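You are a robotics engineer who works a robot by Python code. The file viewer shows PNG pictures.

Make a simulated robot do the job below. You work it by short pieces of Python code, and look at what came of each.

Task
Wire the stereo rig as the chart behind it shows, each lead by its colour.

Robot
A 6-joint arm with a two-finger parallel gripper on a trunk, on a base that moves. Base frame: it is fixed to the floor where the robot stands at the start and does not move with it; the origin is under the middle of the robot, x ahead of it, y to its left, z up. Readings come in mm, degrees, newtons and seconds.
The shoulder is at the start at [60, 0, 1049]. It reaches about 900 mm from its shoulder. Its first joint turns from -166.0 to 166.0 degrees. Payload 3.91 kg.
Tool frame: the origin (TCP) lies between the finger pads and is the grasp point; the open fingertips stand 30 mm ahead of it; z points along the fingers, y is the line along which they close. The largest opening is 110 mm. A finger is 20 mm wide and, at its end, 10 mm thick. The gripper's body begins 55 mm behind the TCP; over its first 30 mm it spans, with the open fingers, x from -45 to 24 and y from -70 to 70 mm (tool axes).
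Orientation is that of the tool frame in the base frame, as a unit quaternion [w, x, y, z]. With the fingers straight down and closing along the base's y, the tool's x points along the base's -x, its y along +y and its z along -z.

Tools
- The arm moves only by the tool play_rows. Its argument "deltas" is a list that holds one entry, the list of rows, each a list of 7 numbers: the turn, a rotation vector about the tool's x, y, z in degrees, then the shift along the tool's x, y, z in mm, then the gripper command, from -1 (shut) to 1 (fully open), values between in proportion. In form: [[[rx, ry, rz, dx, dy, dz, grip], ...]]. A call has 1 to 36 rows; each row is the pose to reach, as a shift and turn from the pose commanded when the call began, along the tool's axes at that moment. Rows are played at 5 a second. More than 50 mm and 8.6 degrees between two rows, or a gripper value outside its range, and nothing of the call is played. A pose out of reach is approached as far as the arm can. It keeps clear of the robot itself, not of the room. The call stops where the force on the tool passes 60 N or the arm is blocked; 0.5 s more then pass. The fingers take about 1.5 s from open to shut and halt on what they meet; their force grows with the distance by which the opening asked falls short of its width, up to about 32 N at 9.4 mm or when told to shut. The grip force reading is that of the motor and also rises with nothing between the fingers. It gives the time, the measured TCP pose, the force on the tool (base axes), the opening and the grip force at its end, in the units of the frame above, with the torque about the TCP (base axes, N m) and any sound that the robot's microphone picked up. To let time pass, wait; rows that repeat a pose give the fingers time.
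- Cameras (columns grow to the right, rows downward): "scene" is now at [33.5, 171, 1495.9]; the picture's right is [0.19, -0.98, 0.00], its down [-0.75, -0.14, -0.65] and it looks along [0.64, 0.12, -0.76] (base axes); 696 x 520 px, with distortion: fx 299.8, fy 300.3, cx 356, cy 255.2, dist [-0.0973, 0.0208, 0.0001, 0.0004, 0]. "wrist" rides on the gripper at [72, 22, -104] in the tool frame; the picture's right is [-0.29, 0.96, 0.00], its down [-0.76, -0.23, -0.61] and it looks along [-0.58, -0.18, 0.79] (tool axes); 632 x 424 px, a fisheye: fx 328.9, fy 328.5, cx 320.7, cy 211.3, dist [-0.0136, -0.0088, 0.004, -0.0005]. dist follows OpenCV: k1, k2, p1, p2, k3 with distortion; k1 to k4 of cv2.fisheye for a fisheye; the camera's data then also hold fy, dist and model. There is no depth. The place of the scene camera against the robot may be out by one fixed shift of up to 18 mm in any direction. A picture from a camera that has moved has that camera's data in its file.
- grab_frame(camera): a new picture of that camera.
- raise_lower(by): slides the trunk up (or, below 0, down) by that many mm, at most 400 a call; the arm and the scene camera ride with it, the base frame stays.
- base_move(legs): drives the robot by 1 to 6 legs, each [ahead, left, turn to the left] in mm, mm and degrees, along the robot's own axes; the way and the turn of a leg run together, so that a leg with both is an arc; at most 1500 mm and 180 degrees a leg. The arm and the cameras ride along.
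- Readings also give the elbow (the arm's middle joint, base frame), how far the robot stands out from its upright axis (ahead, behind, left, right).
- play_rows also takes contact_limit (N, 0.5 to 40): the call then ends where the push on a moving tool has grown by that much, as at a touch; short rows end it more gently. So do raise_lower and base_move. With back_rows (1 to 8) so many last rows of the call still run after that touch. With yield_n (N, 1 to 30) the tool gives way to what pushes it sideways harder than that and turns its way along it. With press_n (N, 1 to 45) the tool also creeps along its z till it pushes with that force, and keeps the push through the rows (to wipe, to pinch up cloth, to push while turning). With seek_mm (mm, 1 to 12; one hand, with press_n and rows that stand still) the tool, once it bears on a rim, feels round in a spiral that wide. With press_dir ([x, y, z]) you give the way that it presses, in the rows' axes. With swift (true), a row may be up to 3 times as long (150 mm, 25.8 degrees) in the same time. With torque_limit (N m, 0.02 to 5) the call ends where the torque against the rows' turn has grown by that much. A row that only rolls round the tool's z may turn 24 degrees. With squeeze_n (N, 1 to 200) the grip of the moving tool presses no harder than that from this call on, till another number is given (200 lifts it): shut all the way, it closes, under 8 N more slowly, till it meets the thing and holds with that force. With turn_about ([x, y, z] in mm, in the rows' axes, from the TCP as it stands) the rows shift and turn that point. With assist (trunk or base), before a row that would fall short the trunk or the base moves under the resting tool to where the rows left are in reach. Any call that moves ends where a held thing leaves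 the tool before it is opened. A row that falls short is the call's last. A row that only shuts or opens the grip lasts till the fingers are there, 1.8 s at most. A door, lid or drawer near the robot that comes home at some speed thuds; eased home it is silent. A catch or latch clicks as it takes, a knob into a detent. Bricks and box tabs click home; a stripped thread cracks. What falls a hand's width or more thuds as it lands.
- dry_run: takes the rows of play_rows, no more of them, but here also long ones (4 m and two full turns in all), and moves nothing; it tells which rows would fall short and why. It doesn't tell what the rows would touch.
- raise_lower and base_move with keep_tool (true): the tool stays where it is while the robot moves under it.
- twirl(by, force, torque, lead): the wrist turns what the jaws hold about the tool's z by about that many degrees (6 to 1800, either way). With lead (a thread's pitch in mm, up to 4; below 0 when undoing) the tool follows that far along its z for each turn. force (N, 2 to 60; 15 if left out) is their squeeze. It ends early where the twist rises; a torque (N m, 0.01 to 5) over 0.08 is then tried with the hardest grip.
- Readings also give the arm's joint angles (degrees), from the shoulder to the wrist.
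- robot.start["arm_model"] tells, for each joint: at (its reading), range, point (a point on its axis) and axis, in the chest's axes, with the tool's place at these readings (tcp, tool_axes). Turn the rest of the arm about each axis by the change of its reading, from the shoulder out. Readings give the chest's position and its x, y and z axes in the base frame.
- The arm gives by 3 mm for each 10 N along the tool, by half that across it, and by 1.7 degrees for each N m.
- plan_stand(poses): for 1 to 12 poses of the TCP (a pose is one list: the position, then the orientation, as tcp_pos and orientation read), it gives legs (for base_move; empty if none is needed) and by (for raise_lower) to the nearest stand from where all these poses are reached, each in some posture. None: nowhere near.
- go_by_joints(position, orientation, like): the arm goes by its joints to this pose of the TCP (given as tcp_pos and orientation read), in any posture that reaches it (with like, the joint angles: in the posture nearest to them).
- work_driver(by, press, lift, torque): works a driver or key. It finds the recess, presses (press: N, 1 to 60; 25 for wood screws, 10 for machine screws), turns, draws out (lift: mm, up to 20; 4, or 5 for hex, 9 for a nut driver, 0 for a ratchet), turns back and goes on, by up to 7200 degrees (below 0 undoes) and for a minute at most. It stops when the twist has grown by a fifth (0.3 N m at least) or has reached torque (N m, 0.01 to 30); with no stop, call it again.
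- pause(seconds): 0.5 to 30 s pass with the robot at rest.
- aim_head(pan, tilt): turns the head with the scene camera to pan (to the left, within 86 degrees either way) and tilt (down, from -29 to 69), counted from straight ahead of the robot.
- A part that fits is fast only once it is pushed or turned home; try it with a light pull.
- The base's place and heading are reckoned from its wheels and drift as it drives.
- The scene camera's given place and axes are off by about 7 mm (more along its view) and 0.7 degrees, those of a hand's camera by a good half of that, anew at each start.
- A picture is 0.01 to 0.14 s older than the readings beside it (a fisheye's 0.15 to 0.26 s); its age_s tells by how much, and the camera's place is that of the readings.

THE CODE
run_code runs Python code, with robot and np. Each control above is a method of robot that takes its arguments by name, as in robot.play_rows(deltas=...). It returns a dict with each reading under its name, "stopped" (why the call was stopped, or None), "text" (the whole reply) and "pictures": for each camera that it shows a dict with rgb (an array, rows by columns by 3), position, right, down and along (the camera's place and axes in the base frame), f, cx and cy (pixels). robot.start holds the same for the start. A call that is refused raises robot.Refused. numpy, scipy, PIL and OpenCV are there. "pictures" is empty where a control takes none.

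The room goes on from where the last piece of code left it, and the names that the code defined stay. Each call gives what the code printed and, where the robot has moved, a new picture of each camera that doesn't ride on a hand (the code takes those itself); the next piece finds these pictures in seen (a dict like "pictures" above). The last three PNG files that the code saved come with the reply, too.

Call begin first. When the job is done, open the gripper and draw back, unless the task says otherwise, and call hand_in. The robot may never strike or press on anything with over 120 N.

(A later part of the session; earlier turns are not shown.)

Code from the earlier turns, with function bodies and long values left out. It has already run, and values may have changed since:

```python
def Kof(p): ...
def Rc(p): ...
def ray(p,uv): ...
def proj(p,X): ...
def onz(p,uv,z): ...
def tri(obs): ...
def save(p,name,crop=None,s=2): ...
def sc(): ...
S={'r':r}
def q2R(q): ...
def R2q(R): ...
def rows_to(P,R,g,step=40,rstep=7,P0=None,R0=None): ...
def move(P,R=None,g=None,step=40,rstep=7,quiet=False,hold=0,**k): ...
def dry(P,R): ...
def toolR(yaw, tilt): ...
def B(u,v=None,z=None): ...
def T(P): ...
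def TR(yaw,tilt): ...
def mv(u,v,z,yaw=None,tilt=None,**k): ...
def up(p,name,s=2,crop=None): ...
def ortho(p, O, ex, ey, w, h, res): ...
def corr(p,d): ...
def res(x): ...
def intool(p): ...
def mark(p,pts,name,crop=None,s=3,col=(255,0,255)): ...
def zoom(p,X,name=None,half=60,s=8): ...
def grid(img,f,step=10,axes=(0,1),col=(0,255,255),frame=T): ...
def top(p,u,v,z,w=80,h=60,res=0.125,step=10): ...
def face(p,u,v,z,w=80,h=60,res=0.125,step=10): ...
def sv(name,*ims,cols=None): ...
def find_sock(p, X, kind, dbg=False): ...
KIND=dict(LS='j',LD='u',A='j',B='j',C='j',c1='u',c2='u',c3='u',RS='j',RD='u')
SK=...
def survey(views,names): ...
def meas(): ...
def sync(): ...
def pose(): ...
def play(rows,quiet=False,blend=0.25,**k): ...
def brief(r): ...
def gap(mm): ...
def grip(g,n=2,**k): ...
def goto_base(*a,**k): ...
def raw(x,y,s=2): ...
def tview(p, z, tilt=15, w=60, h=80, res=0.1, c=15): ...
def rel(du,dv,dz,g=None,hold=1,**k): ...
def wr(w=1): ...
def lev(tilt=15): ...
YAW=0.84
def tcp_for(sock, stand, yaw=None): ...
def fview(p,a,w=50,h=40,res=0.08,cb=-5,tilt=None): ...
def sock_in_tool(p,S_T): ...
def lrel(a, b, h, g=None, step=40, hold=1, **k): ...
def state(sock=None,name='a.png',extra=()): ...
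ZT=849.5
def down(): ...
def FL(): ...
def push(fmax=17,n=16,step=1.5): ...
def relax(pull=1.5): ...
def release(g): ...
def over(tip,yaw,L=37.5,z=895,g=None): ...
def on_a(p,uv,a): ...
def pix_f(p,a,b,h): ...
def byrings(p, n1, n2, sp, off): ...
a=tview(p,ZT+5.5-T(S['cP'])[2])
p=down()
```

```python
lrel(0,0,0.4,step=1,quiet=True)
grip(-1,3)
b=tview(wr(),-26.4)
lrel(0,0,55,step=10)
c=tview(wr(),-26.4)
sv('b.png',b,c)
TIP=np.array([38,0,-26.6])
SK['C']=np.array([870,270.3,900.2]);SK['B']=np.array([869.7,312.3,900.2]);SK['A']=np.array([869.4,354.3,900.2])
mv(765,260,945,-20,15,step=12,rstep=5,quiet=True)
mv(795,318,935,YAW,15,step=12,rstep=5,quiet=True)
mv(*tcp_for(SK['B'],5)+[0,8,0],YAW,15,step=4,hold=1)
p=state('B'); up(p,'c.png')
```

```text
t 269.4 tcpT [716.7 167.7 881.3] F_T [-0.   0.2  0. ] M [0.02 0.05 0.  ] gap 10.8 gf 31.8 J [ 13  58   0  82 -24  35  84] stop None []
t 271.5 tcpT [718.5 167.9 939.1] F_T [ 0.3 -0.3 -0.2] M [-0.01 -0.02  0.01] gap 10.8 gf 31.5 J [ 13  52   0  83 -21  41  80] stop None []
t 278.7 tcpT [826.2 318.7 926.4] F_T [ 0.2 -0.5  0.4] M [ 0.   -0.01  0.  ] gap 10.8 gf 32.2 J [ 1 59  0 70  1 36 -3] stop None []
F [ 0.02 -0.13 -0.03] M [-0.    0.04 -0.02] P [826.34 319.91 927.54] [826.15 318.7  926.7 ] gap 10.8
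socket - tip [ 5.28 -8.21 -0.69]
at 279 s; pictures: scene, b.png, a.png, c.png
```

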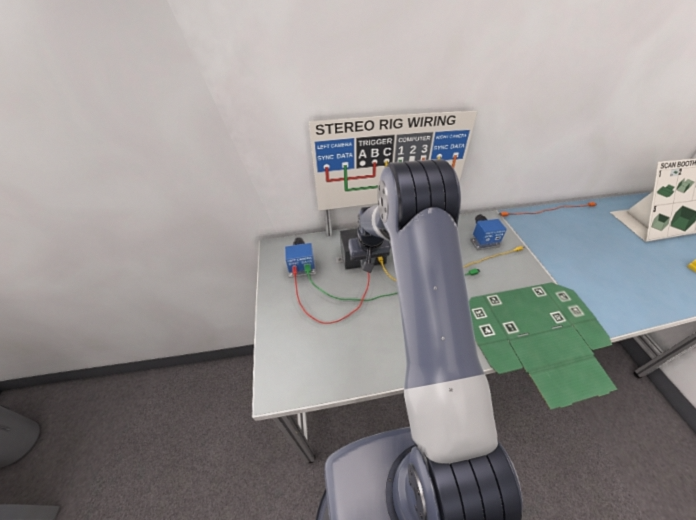

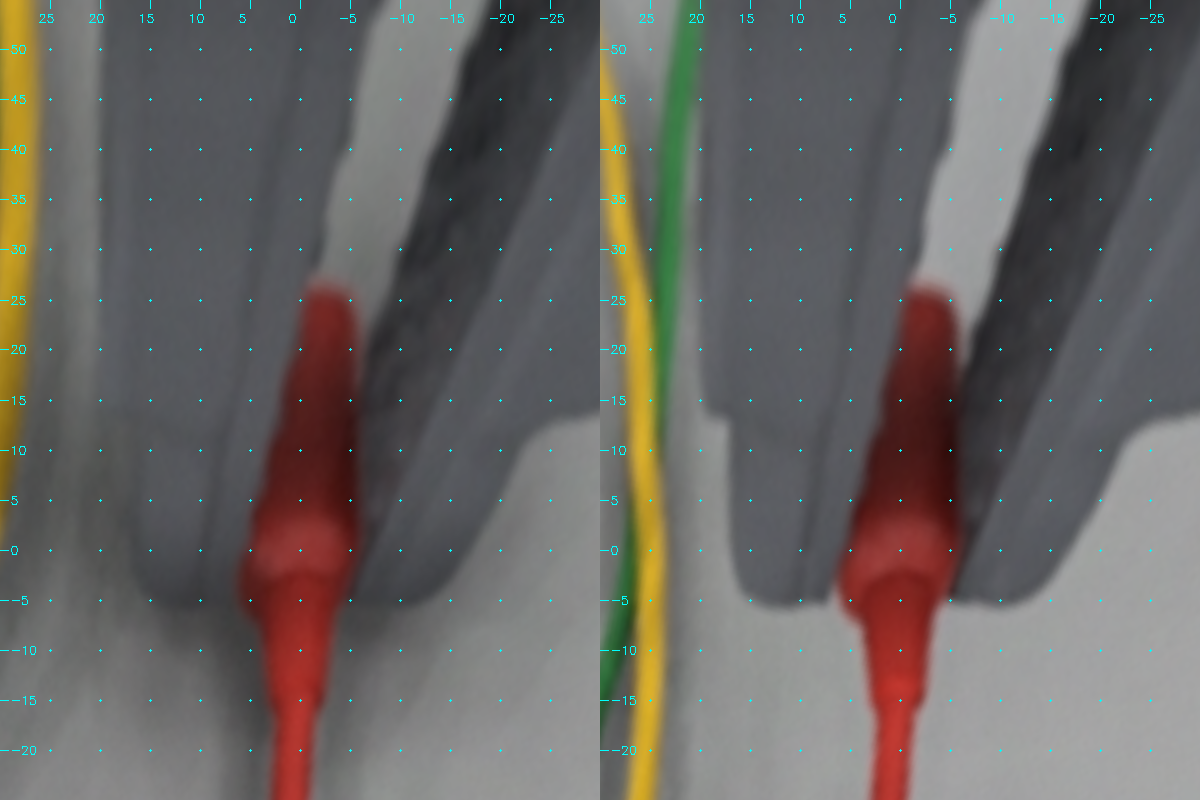

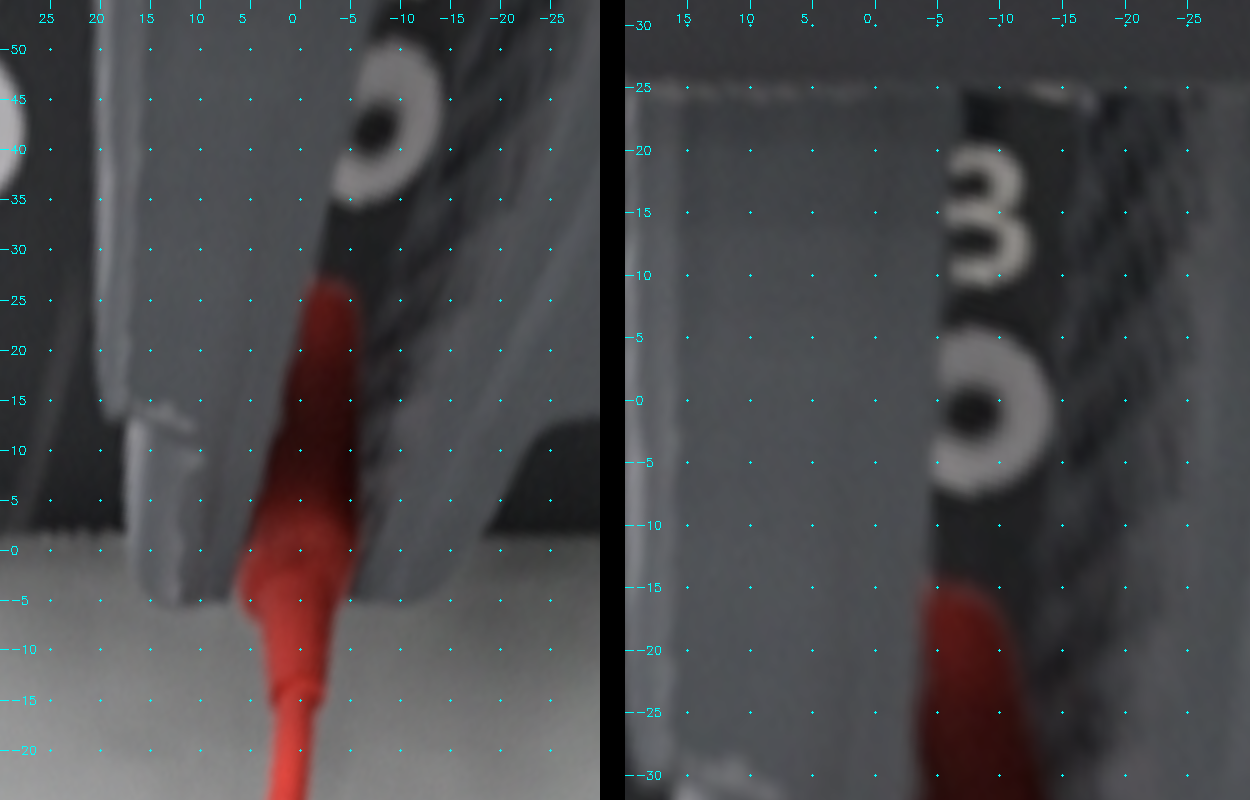

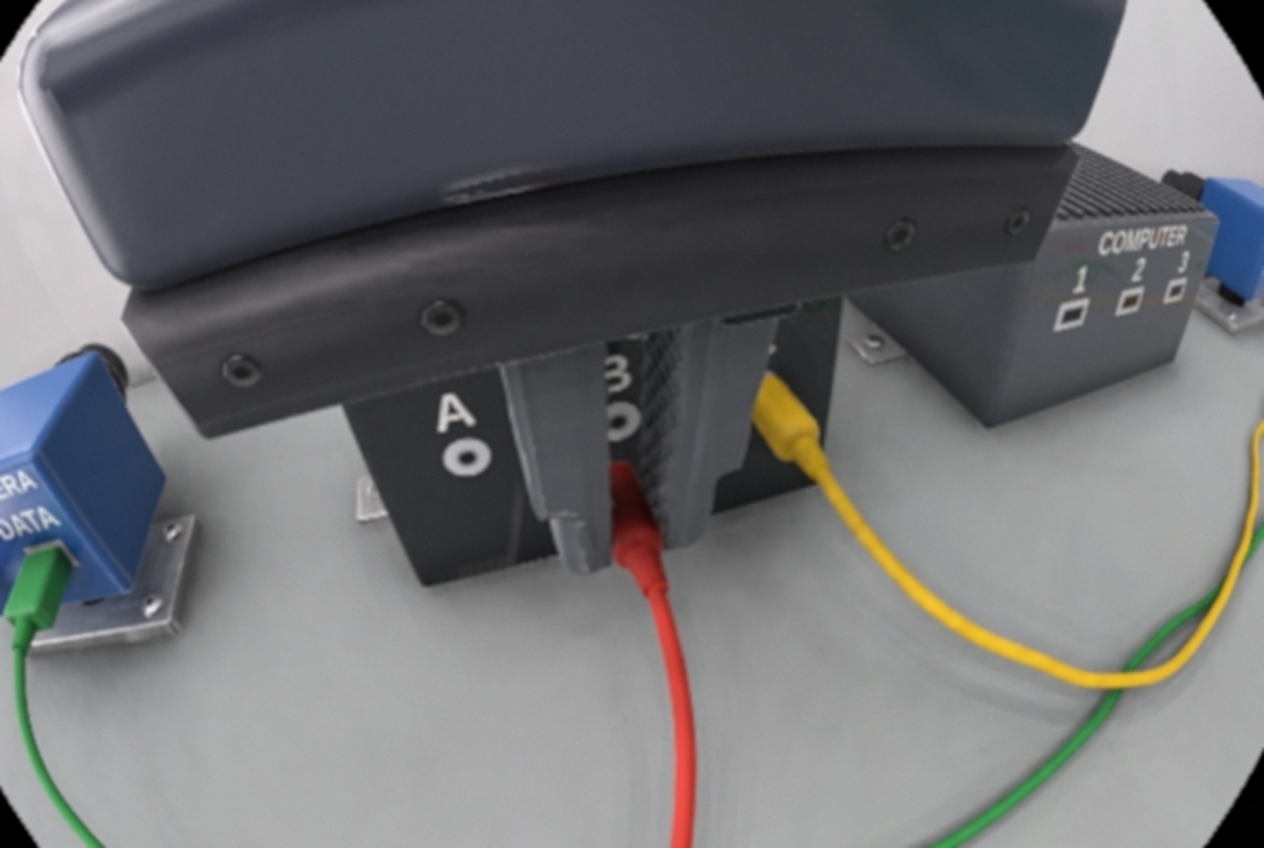

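```python
def ref(p,n,off):
    uv=find_sock(p,SK[n],KIND[n])
    a=sock_in_tool(p,SK[n])[0]
    t=on_a(p,uv,a)-TIP+[0,off,0]; print('ref',n,t); return t
t0=ref(p,'A',-42)
lrel(0,-7.7,0,step=0.7)
p=wr(); t=ref(p,'A',-42); print(T(p['P']),T(S['r']['tcp_pos']))
if abs(t[1])>0.4 or abs(t[2]+0.8)>0.7:
    lrel(0,t[1],0.7*(t[2]+0.8),step=0.4); p=wr(); t=ref(p,'A',-42)
r=lrel(12,0,0,step=0.8,hold=0,contact_limit=4)
p=state('B'); t=ref(p,'A',-42)
```

```text
ref A [ 5.5  -7.86 -0.95]
t 282.0 tcpT [826.  311.6 927.5] F_T [-1.1  0.6  0.7] M [ 0.03 -0.   -0.01] gap 10.8 gf 32.2 J [ 2 59  0 70  1 37 -4] stop None []
ref A [ 5.31 -0.79 -1.72]
[826.78 313.51 928.33] [826.   311.62 927.6 ]
t 283.4 tcpT [827.8 310.6 924.8] F_T [-0.3 -0.6  0.2] M [-0.02 -0.01  0.01] gap 10.8 gf 32.0 J [ 2 59  0 70  1 36 -4] stop None []
ref A [ 4.35 -0.37  0.58]
t 287.7 tcpT [837.8 310.7 925.8] F_T [ 0.2 -1.4 -0.8] M [-0.05 -0.01 -0.05] gap 10.8 gf 32.1 J [ 2 60  0 67  1 38 -3] stop stopped in row 15: the force on the tool changed by as much as was asked; the commanded pose now lies on the row's line, as far along as the tool got ["stopped in row 15: the force on the tool changed by as much as was asked; the commanded pose now lies on the row's line, as far along as the tool got"]
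F [ 0.33 -1.61 -0.95] M [-0.08  0.02 -0.08] P [838.47 312.65 925.81] [837.76 310.66 925.8 ] gap 10.8
socket - tip [-6.78 -0.63  0.98]
ref A [-6.62  0.13 -0.07]
at 288 s; pictures: scene, a.png
```

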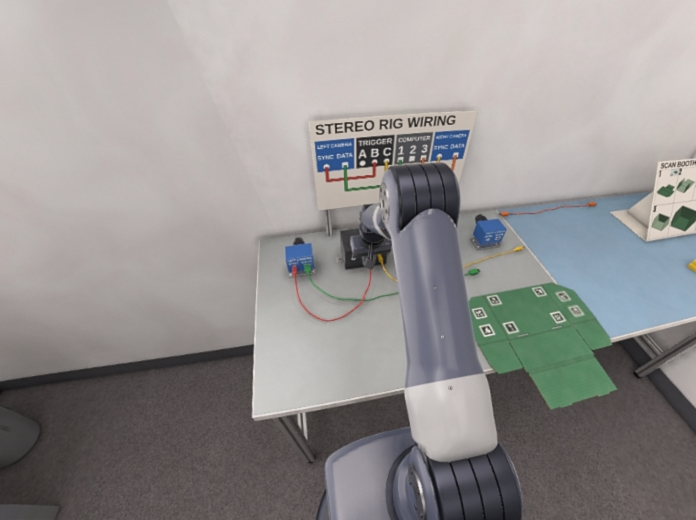

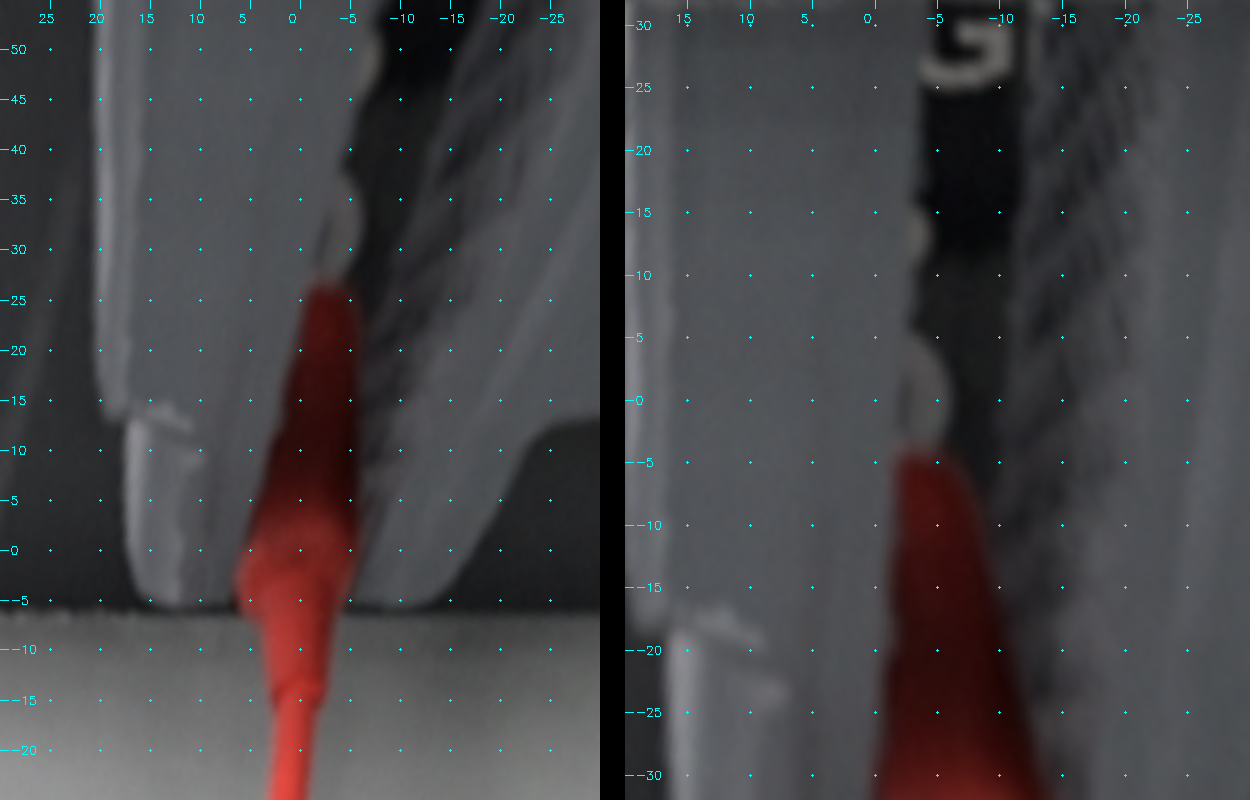

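```python
ok=push()
p=state('B'); print(ok)
```

```text
[837.8 310.6 925.9] [-1.8 -1.6  0.1] [-0.04  0.05 -0.03] 10.8 []
[838.3 311.7 926.9] [-2.9  1.  -0.3] [ 0.06  0.05 -0.01] 10.8 []
[840.3 310.2 925. ] [-2.9  1.   0.4] [0.03 0.03 0.07] 10.8 []
[840.3 311.1 926. ] [-5.1  0.3  1. ] [-0.01  0.08 -0.03] 10.8 []
[840.6 310.1 926.6] [-7.1  1.8  1.3] [0.08 0.15 0.02] 10.8 []
[840.9 310.3 926.8] [-7.7  0.  -0.7] [-0.04  0.2  -0.07] 10.8 []
[842.3 311.3 925.2] [-10.6   0.2   2. ] [-0.09  0.19 -0.05] 10.8 []
[844.6 310.9 926.9] [-9.2 -1.4  1.7] [-0.03  0.18 -0.02] 10.8 []
[846.5 311.  926.7] [-8.8 -1.2 -0.4] [-0.05  0.28 -0.05] 10.8 ['heard: snap']
[846.6 310.8 926.7] [-13.    0.3  -0.4] [0.02 0.3  0.  ] 10.8 []
[846.7 310.8 926.8] [-14.9   1.3   0.2] [ 0.06  0.33 -0.01] 10.8 []
[846.7 310.8 926.8] [-18.    0.2   2.7] [ 0.02  0.32 -0.02] 10.8 []
F [-17.94  -0.95   2.37] M [ 0.01  0.31 -0.04] P [847.58 312.73 926.08] [846.75 310.85 926.8 ] gap 10.8
socket - tip [-15.38  -0.67   1.16]
True
at 300 s; pictures: scene, a.png
```

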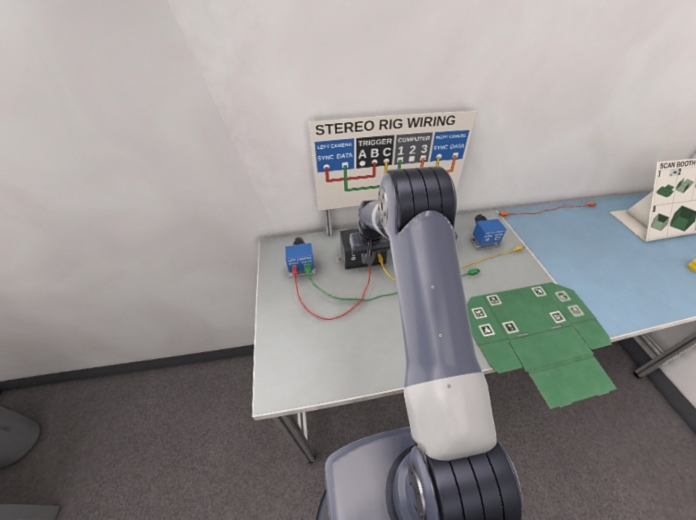

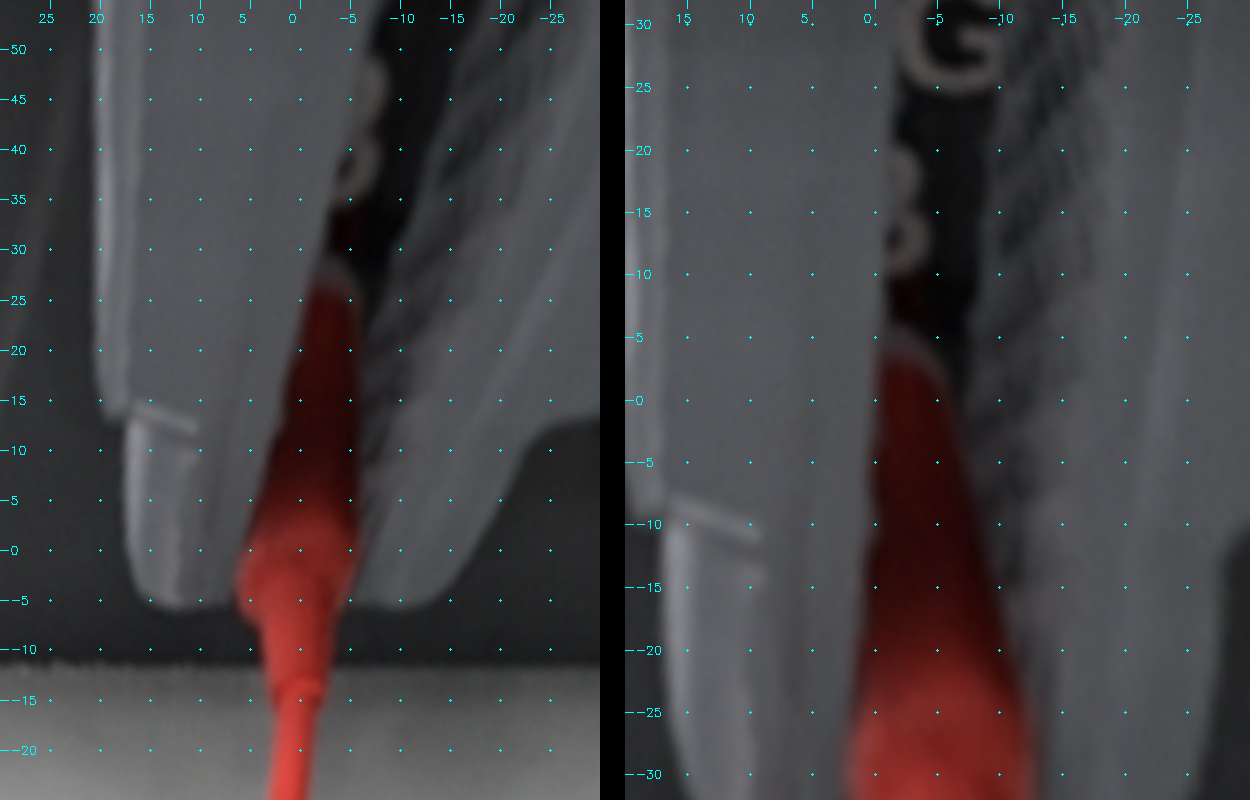

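```python
p=release(22); up(p,'a.png')
mv(780,150,1000,-30,15,quiet=True,g=gap(30))
mv(775,-15,925,-85,15,hold=1)
p=wr(); up(p,'b.png'); sv('c.png',top(p,775,-45,ZT+9,120,90,0.15))
```

```text
[846.6 310.8 926.7] [-13.5   0.6   0.1] []
[846.5 310.8 926.6] [-8.9  0.3 -0.8] []
[846.4 310.8 926.4] [-5.7  1.4  1.4] []
[846.4 310.8 926.4] [-3.3  1.2 -1. ] []
[846.3 310.7 926.4] [-1.4  1.4 -2.2] []
[846.3 310.7 926.2] [-0.2  1.7 -0.6] []
[846.2 310.8 926.2] [ 3.5  1.3 -3.6] []
t 306.1 tcpT [844.9 309.2 927.5] F_T [ 0.3  0.3 -0.2] M [-0.03 -0.02  0.  ] gap 21.9 gf 0.1 J [ 2 61  0 65  1 39 -4] stop None []
t 307.6 tcpT [841.  311.6 971.4] F_T [ 0.3  1.5 -1.2] M [0.   0.01 0.01] gap 21.9 gf 0.1 J [ 2 56  0 66  1 43 -4] stop None []
t 311.8 tcpT [772.9 -16.2 926.9] F_T [-0.2  0.3 -0.4] M [0.   0.   0.01] gap 29.8 gf 0.1 J [ 29  68   0  50 -15  54  64] stop None []
at 312 s; pictures: scene, a.png, b.png, c.png
```

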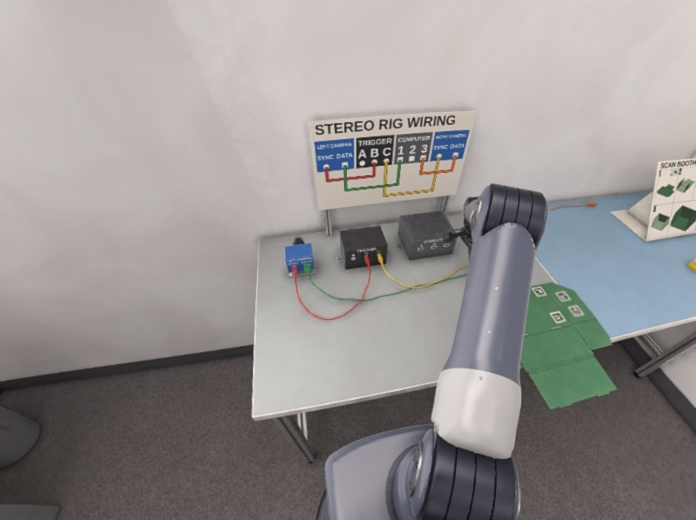

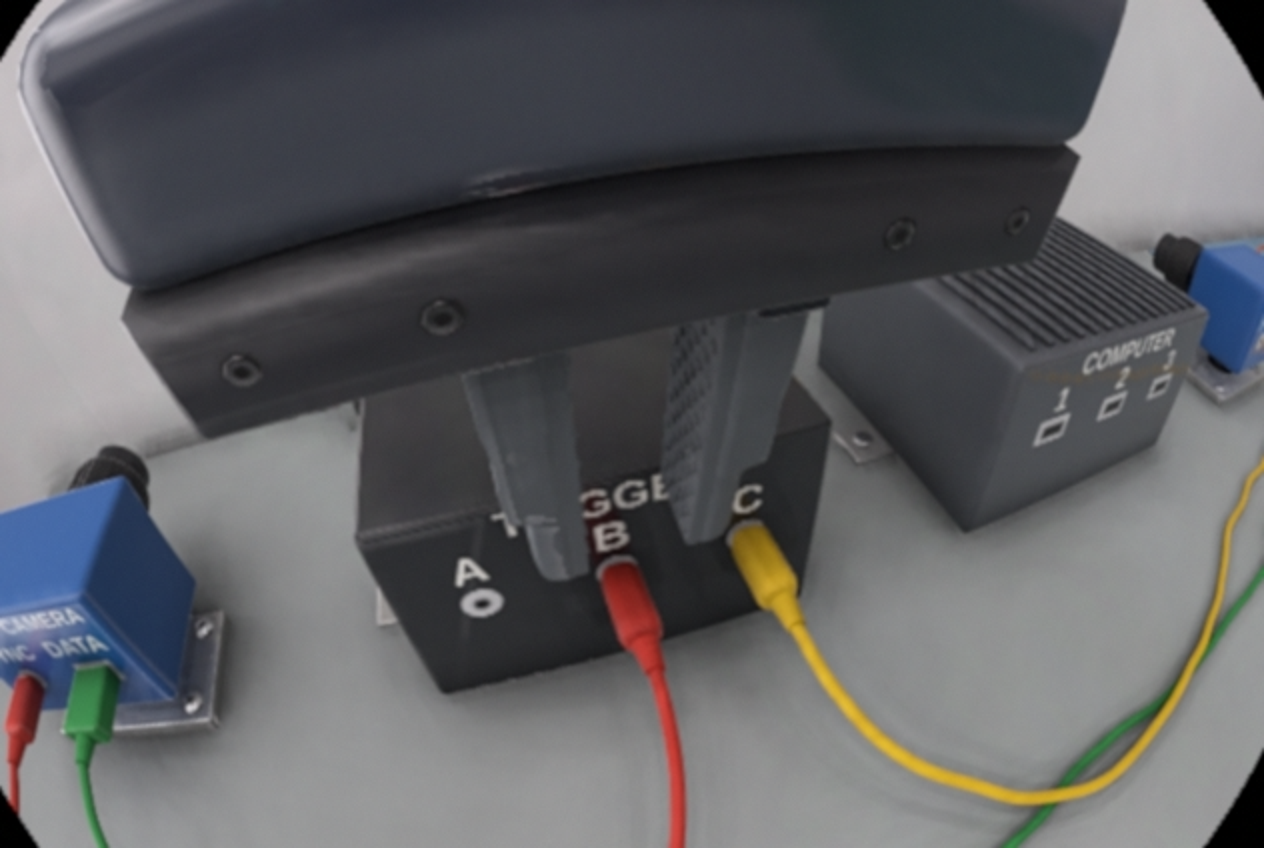

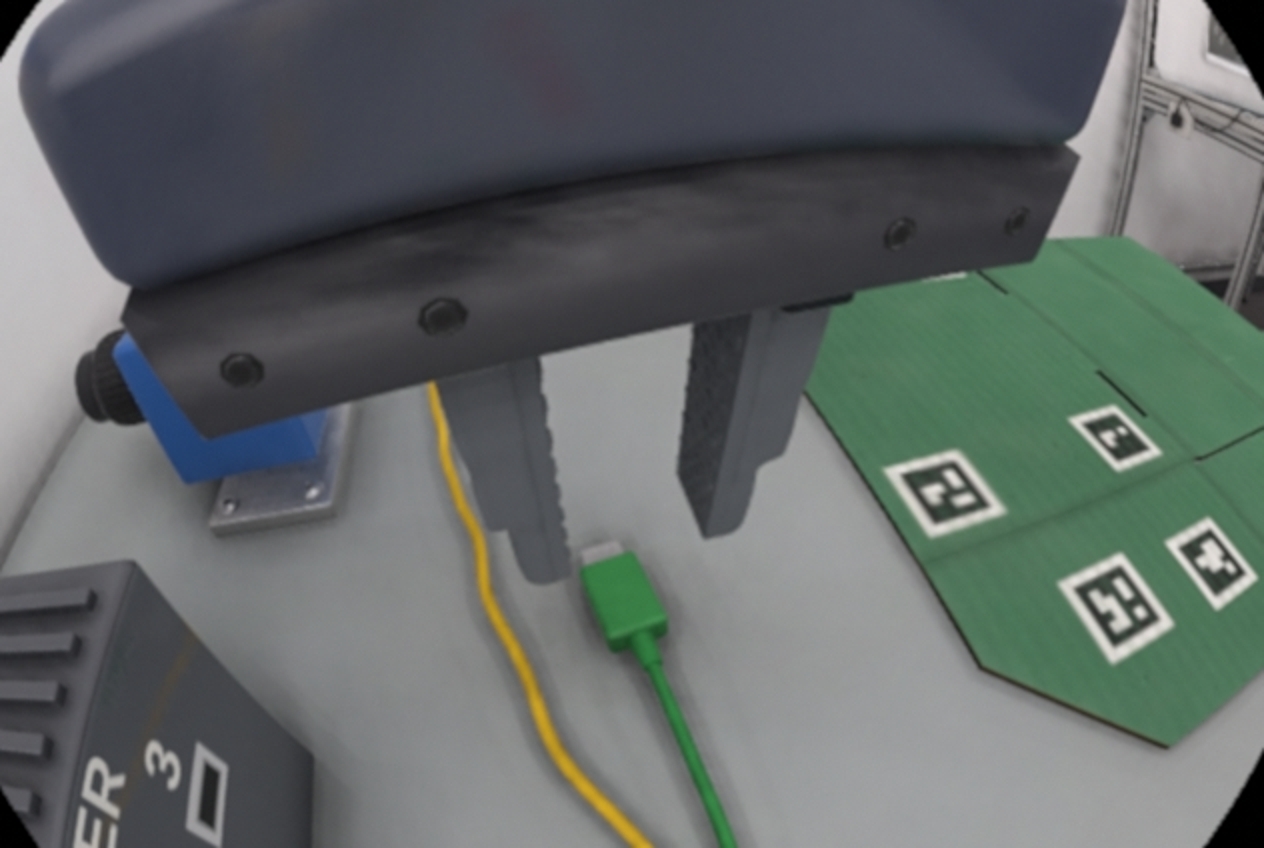

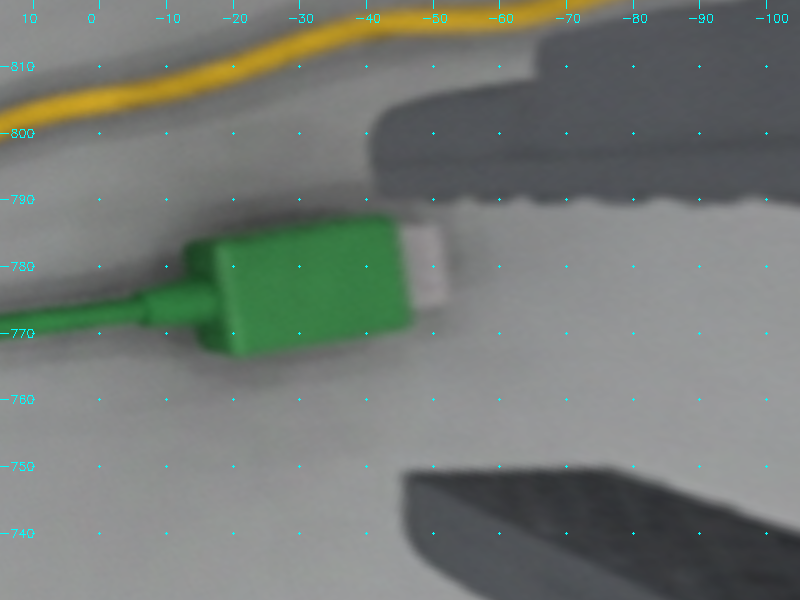

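```python
over((779.3,-45.7),-81.5,L=22.5,g=gap(30),z=897)
p=down(); sv('a.png',tview(p,-27),tview(p,-22.5))
```

```text
t 315.9 tcpT [773.8 -24.2 880.7] F_T [-0.2  1.   0.3] M [ 0.02 -0.01 -0.01] gap 29.8 gf 0.0 J [ 30  73   0  48 -15  51  61] stop stopped in row 9: the force on the tool changed by as much as was asked; the commanded pose now lies on the row's line, as far along as the tool got ["stopped in row 9: the force on the tool changed by as much as was asked; the commanded pose now lies on the row's line, as far along as the tool got"]
touch [775.14 -23.74 881.37] [773.8  -24.28 880.7 ] [-0.25  0.13  0.3 ]
at 316 s; pictures: scene, a.png
```

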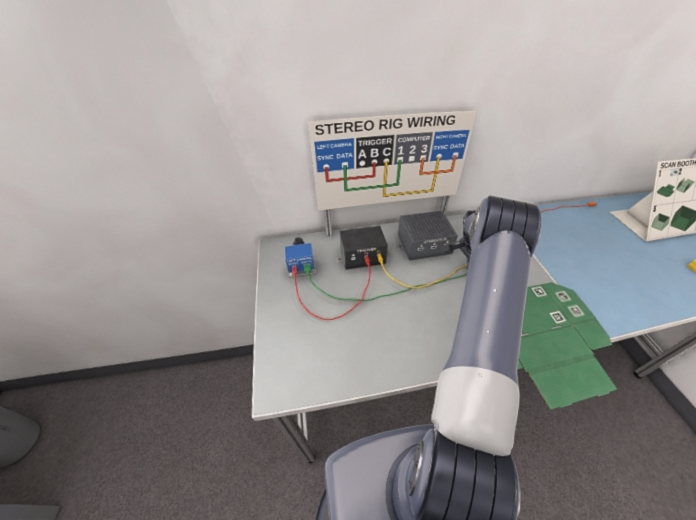

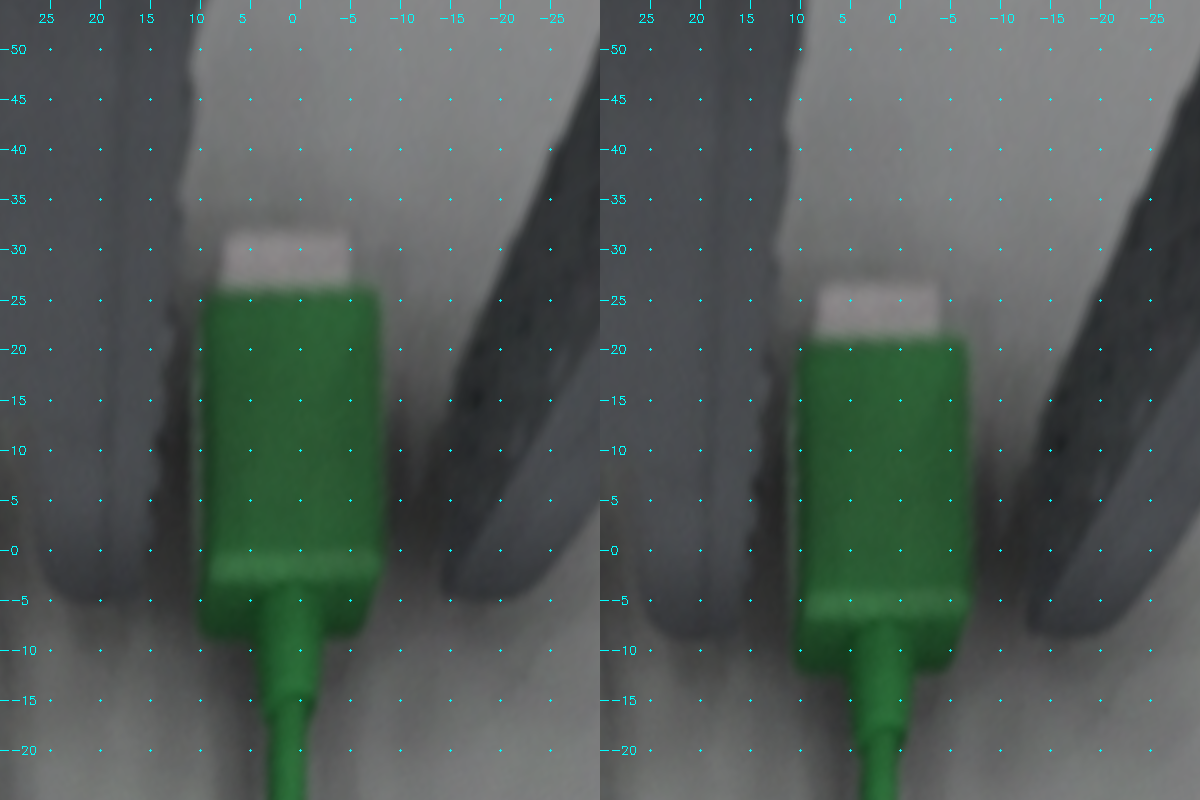

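```python
lrel(-1.3,1.1,0.4,step=0.7,quiet=True)
grip(-1,3)
b=tview(wr(),-27.4)
lrel(0,0,20,step=10)
c=tview(wr(),-27.4)
sv('b.png',b,c)
mv(680,20,905,-100,15,step=12,rstep=5,quiet=True)
mv(690,110,925,-45,15,step=12,rstep=5,quiet=True)
p=wr(); up(p,'c.png')
```

```text
t 318.5 tcpT [775.  -22.9 881.3] F_T [0.  0.  0.3] M [-0.    0.02 -0.01] gap 16.7 gf 31.5 J [ 29  73   0  48 -15  51  61] stop None []
t 319.8 tcpT [774.8 -21.8 901.1] F_T [-0.3 -0.5  0. ] M [0.02 0.   0.01] gap 16.7 gf 31.6 J [ 29  71   0  48 -15  52  60] stop None []
at 326 s; pictures: scene, b.png, c.png
```

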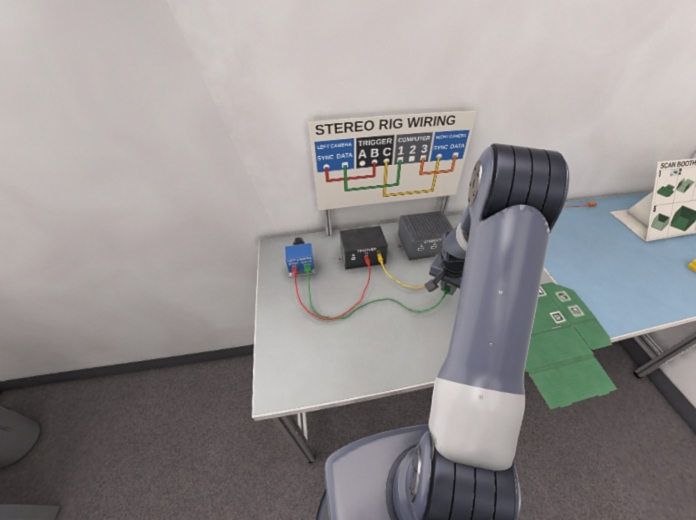

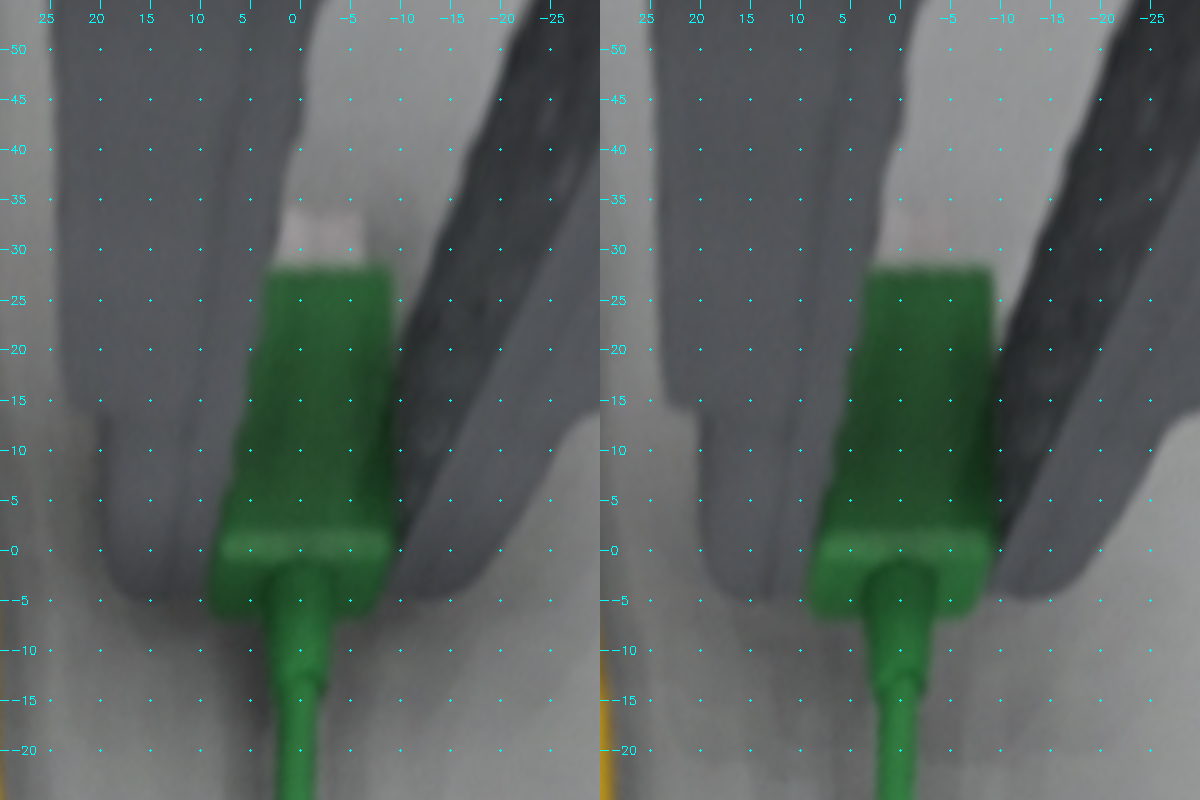

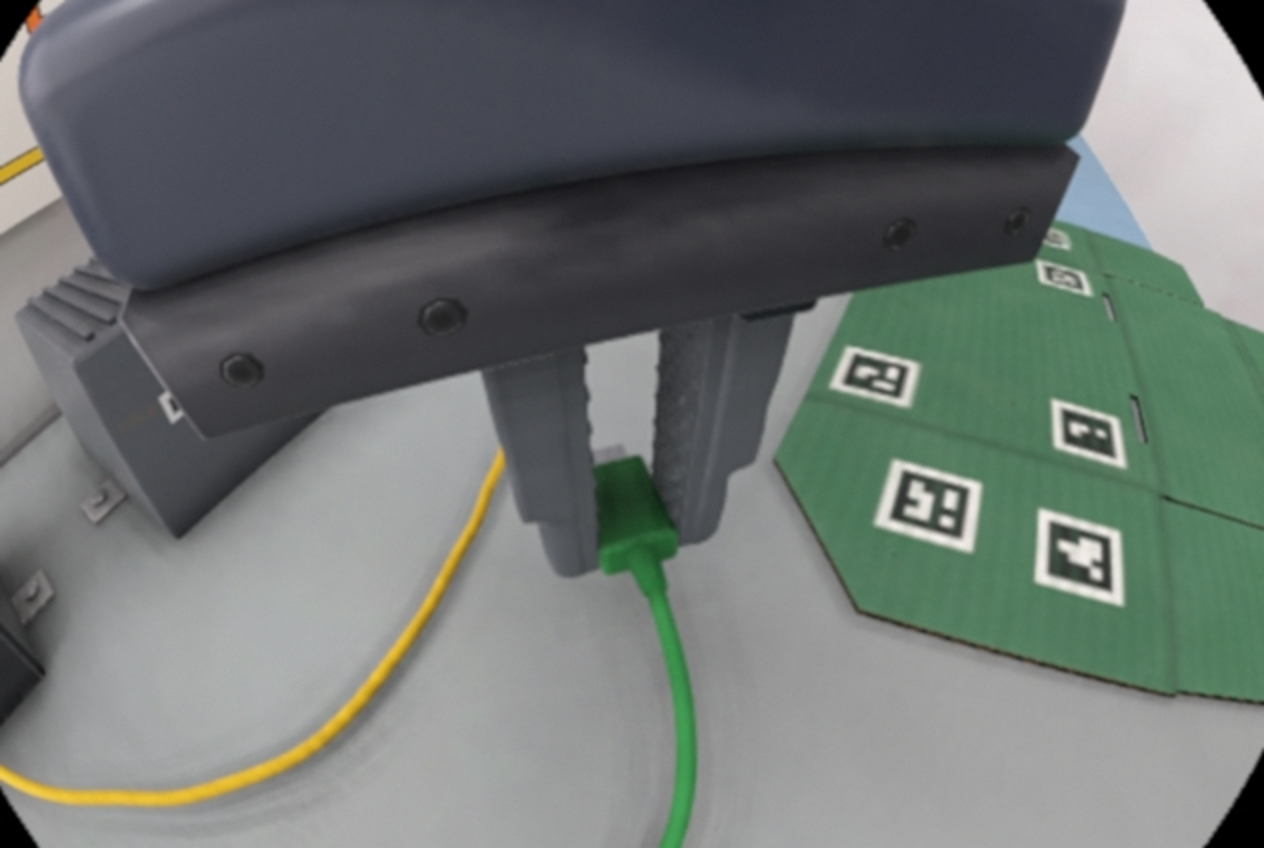

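```python
TIP=np.array([32.7,0,-27.2]); YAW=0.6
SK['c1']=np.array([871,127.7,899.8]);SK['c2']=np.array([871.5,81,899.6]);SK['c3']=np.array([872,34,899.4])
mv(790,135,940,YAW,15,step=12,rstep=5,quiet=True)
mv(*tcp_for(SK['c1'],7)+[0,8,0],YAW,15,step=4,hold=1)
p=state('c1'); up(p,'c.png')
```

```text
t 330.7 tcpT [830.7 133.6 926.8] F_T [ 0.4 -0.3 -0.1] M [ 0.01 -0.   -0.02] gap 16.8 gf 31.8 J [ 20  64   0  59   7  43 -25] stop None []
F [ 0.25  0.   -0.05] M [ 0.01 -0.    0.02] P [832.19 136.21 925.91] [830.98 133.74 926.6 ] gap 16.8
socket - tip [ 6.14 -8.76  1.23]
at 331 s; pictures: scene, a.png, c.png
```

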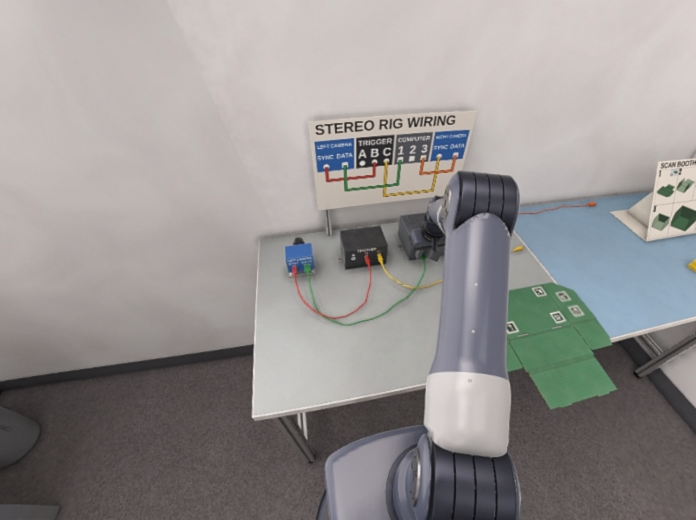

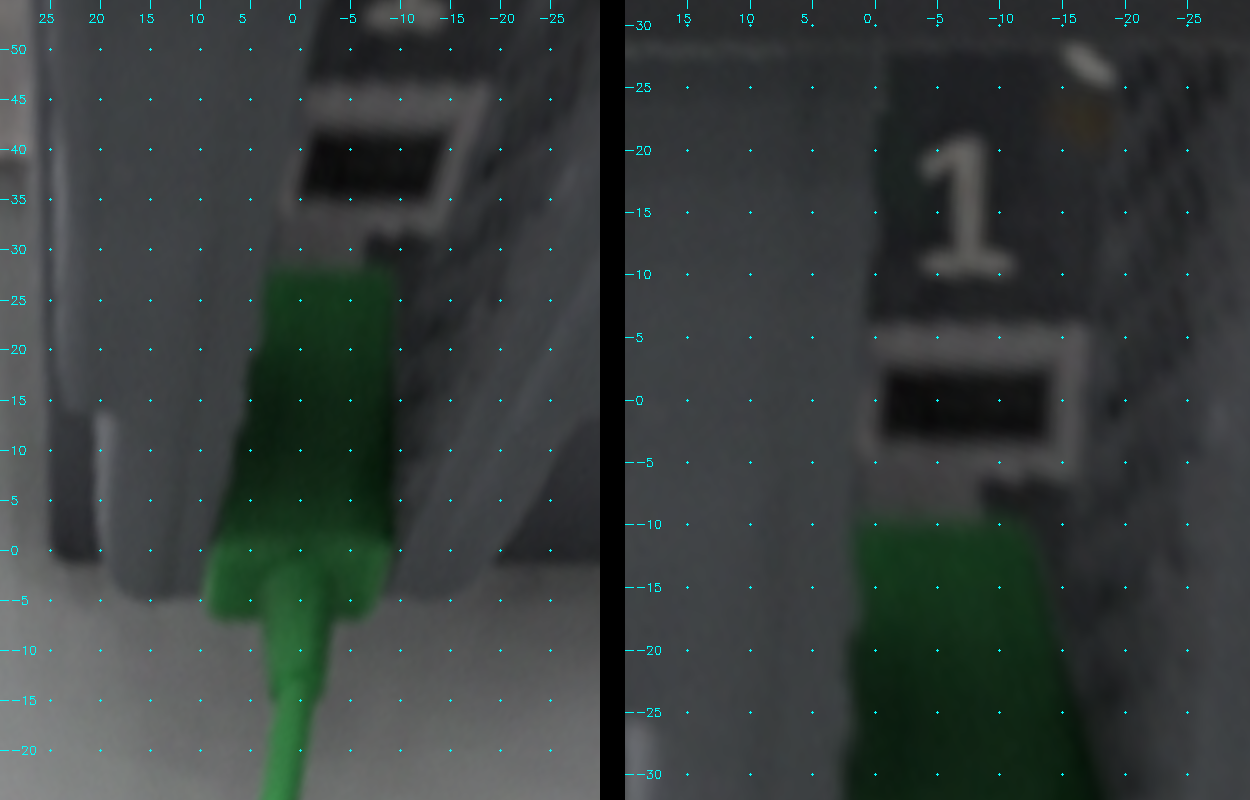

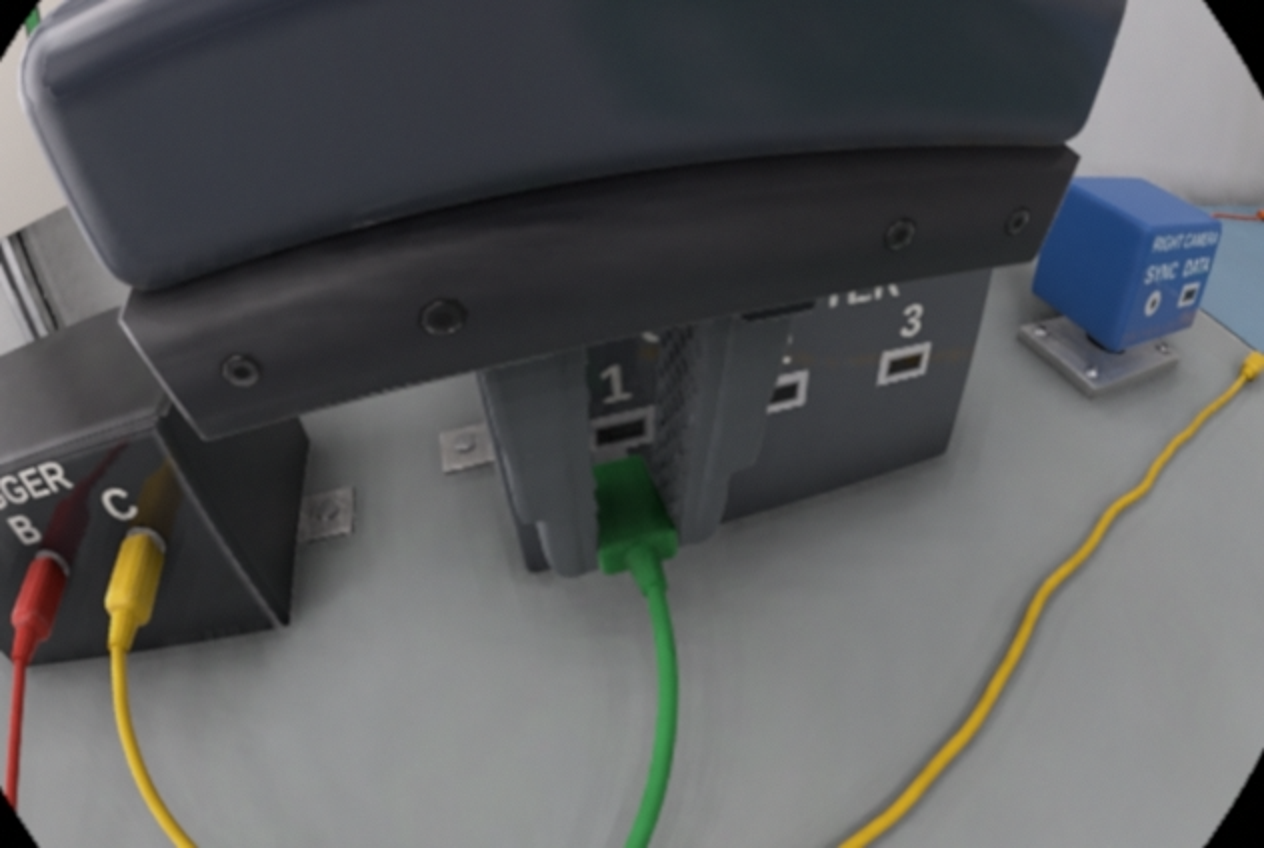

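```python
lrel(3.5,-7.3,0,step=0.7)
p=state('c1')
```

```text
t 334.0 tcpT [835.8 128.2 926.3] F_T [-0.2 -0.2  0.1] M [0. 0. 0.] gap 16.7 gf 32.2 J [ 20  64   0  58   7  44 -25] stop None []
F [ 0.28 -0.04  0.11] M [0.03 0.03 0.05] P [835.82 129.18 926.85] [836.06 128.24 926.1 ] gap 16.7
socket - tip [ 2.54 -1.68  0.24]
at 334 s; pictures: scene, a.png
```

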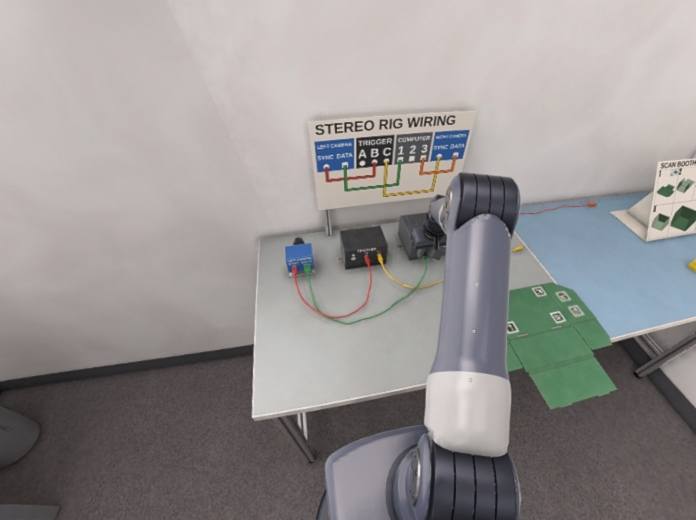

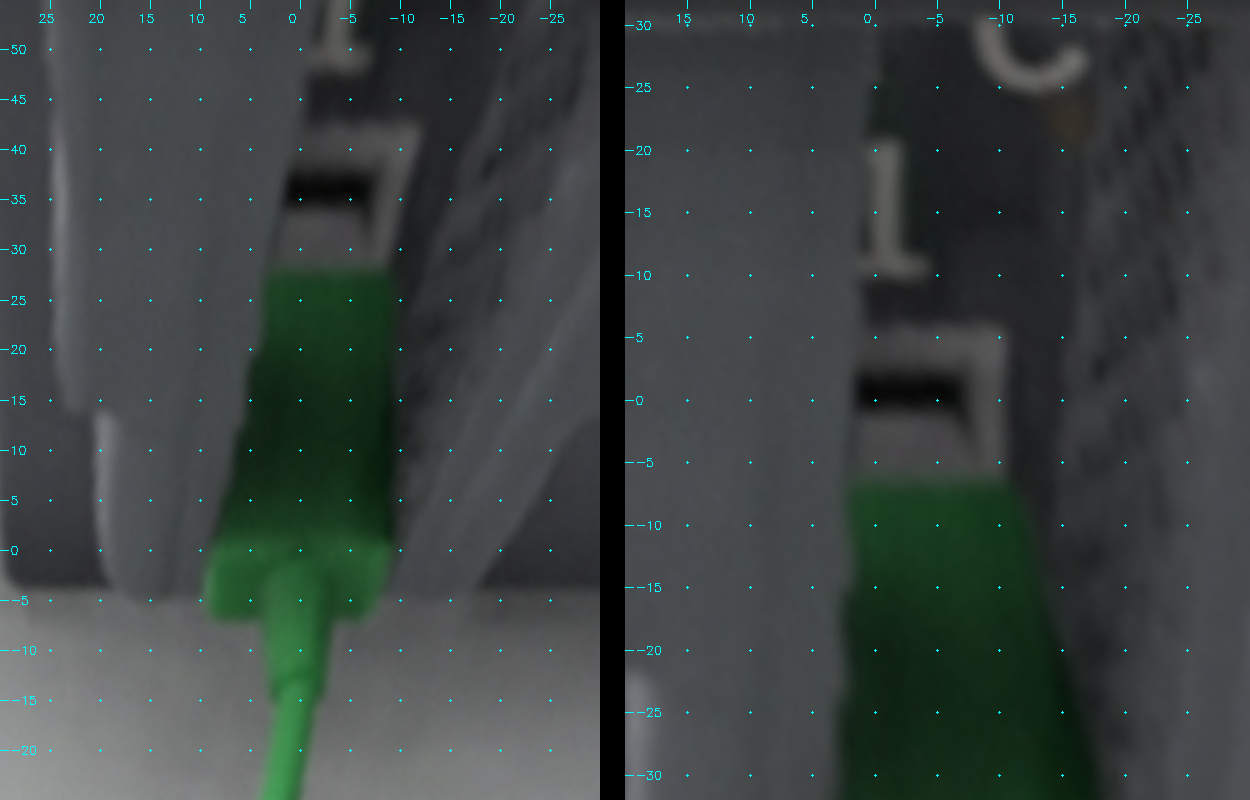

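```python
lrel(0,-0.5,0,step=0.5,quiet=True)
r=lrel(10,0,0,step=0.8,hold=0,contact_limit=4)
p=state('c1')
```

```text
t 337.4 tcpT [840.  127.2 926.4] F_T [-0.4 -0.6 -0.9] M [-0.01  0.04 -0.01] gap 16.7 gf 31.8 J [ 20  65   0  56   7  45 -25] stop stopped in row 10: the force on the tool changed by as much as was asked; the commanded pose now lies on the row's line, as far along as the tool got ["stopped in row 10: the force on the tool changed by as much as was asked; the commanded pose now lies on the row's line, as far along as the tool got"]
F [-0.29 -0.41 -2.16] M [ 0.05  0.08 -0.04] P [841.19 127.79 926.26] [839.99 127.22 926.5 ] gap 16.7
socket - tip [-2.73 -0.26  0.92]
at 338 s; pictures: scene, a.png
```

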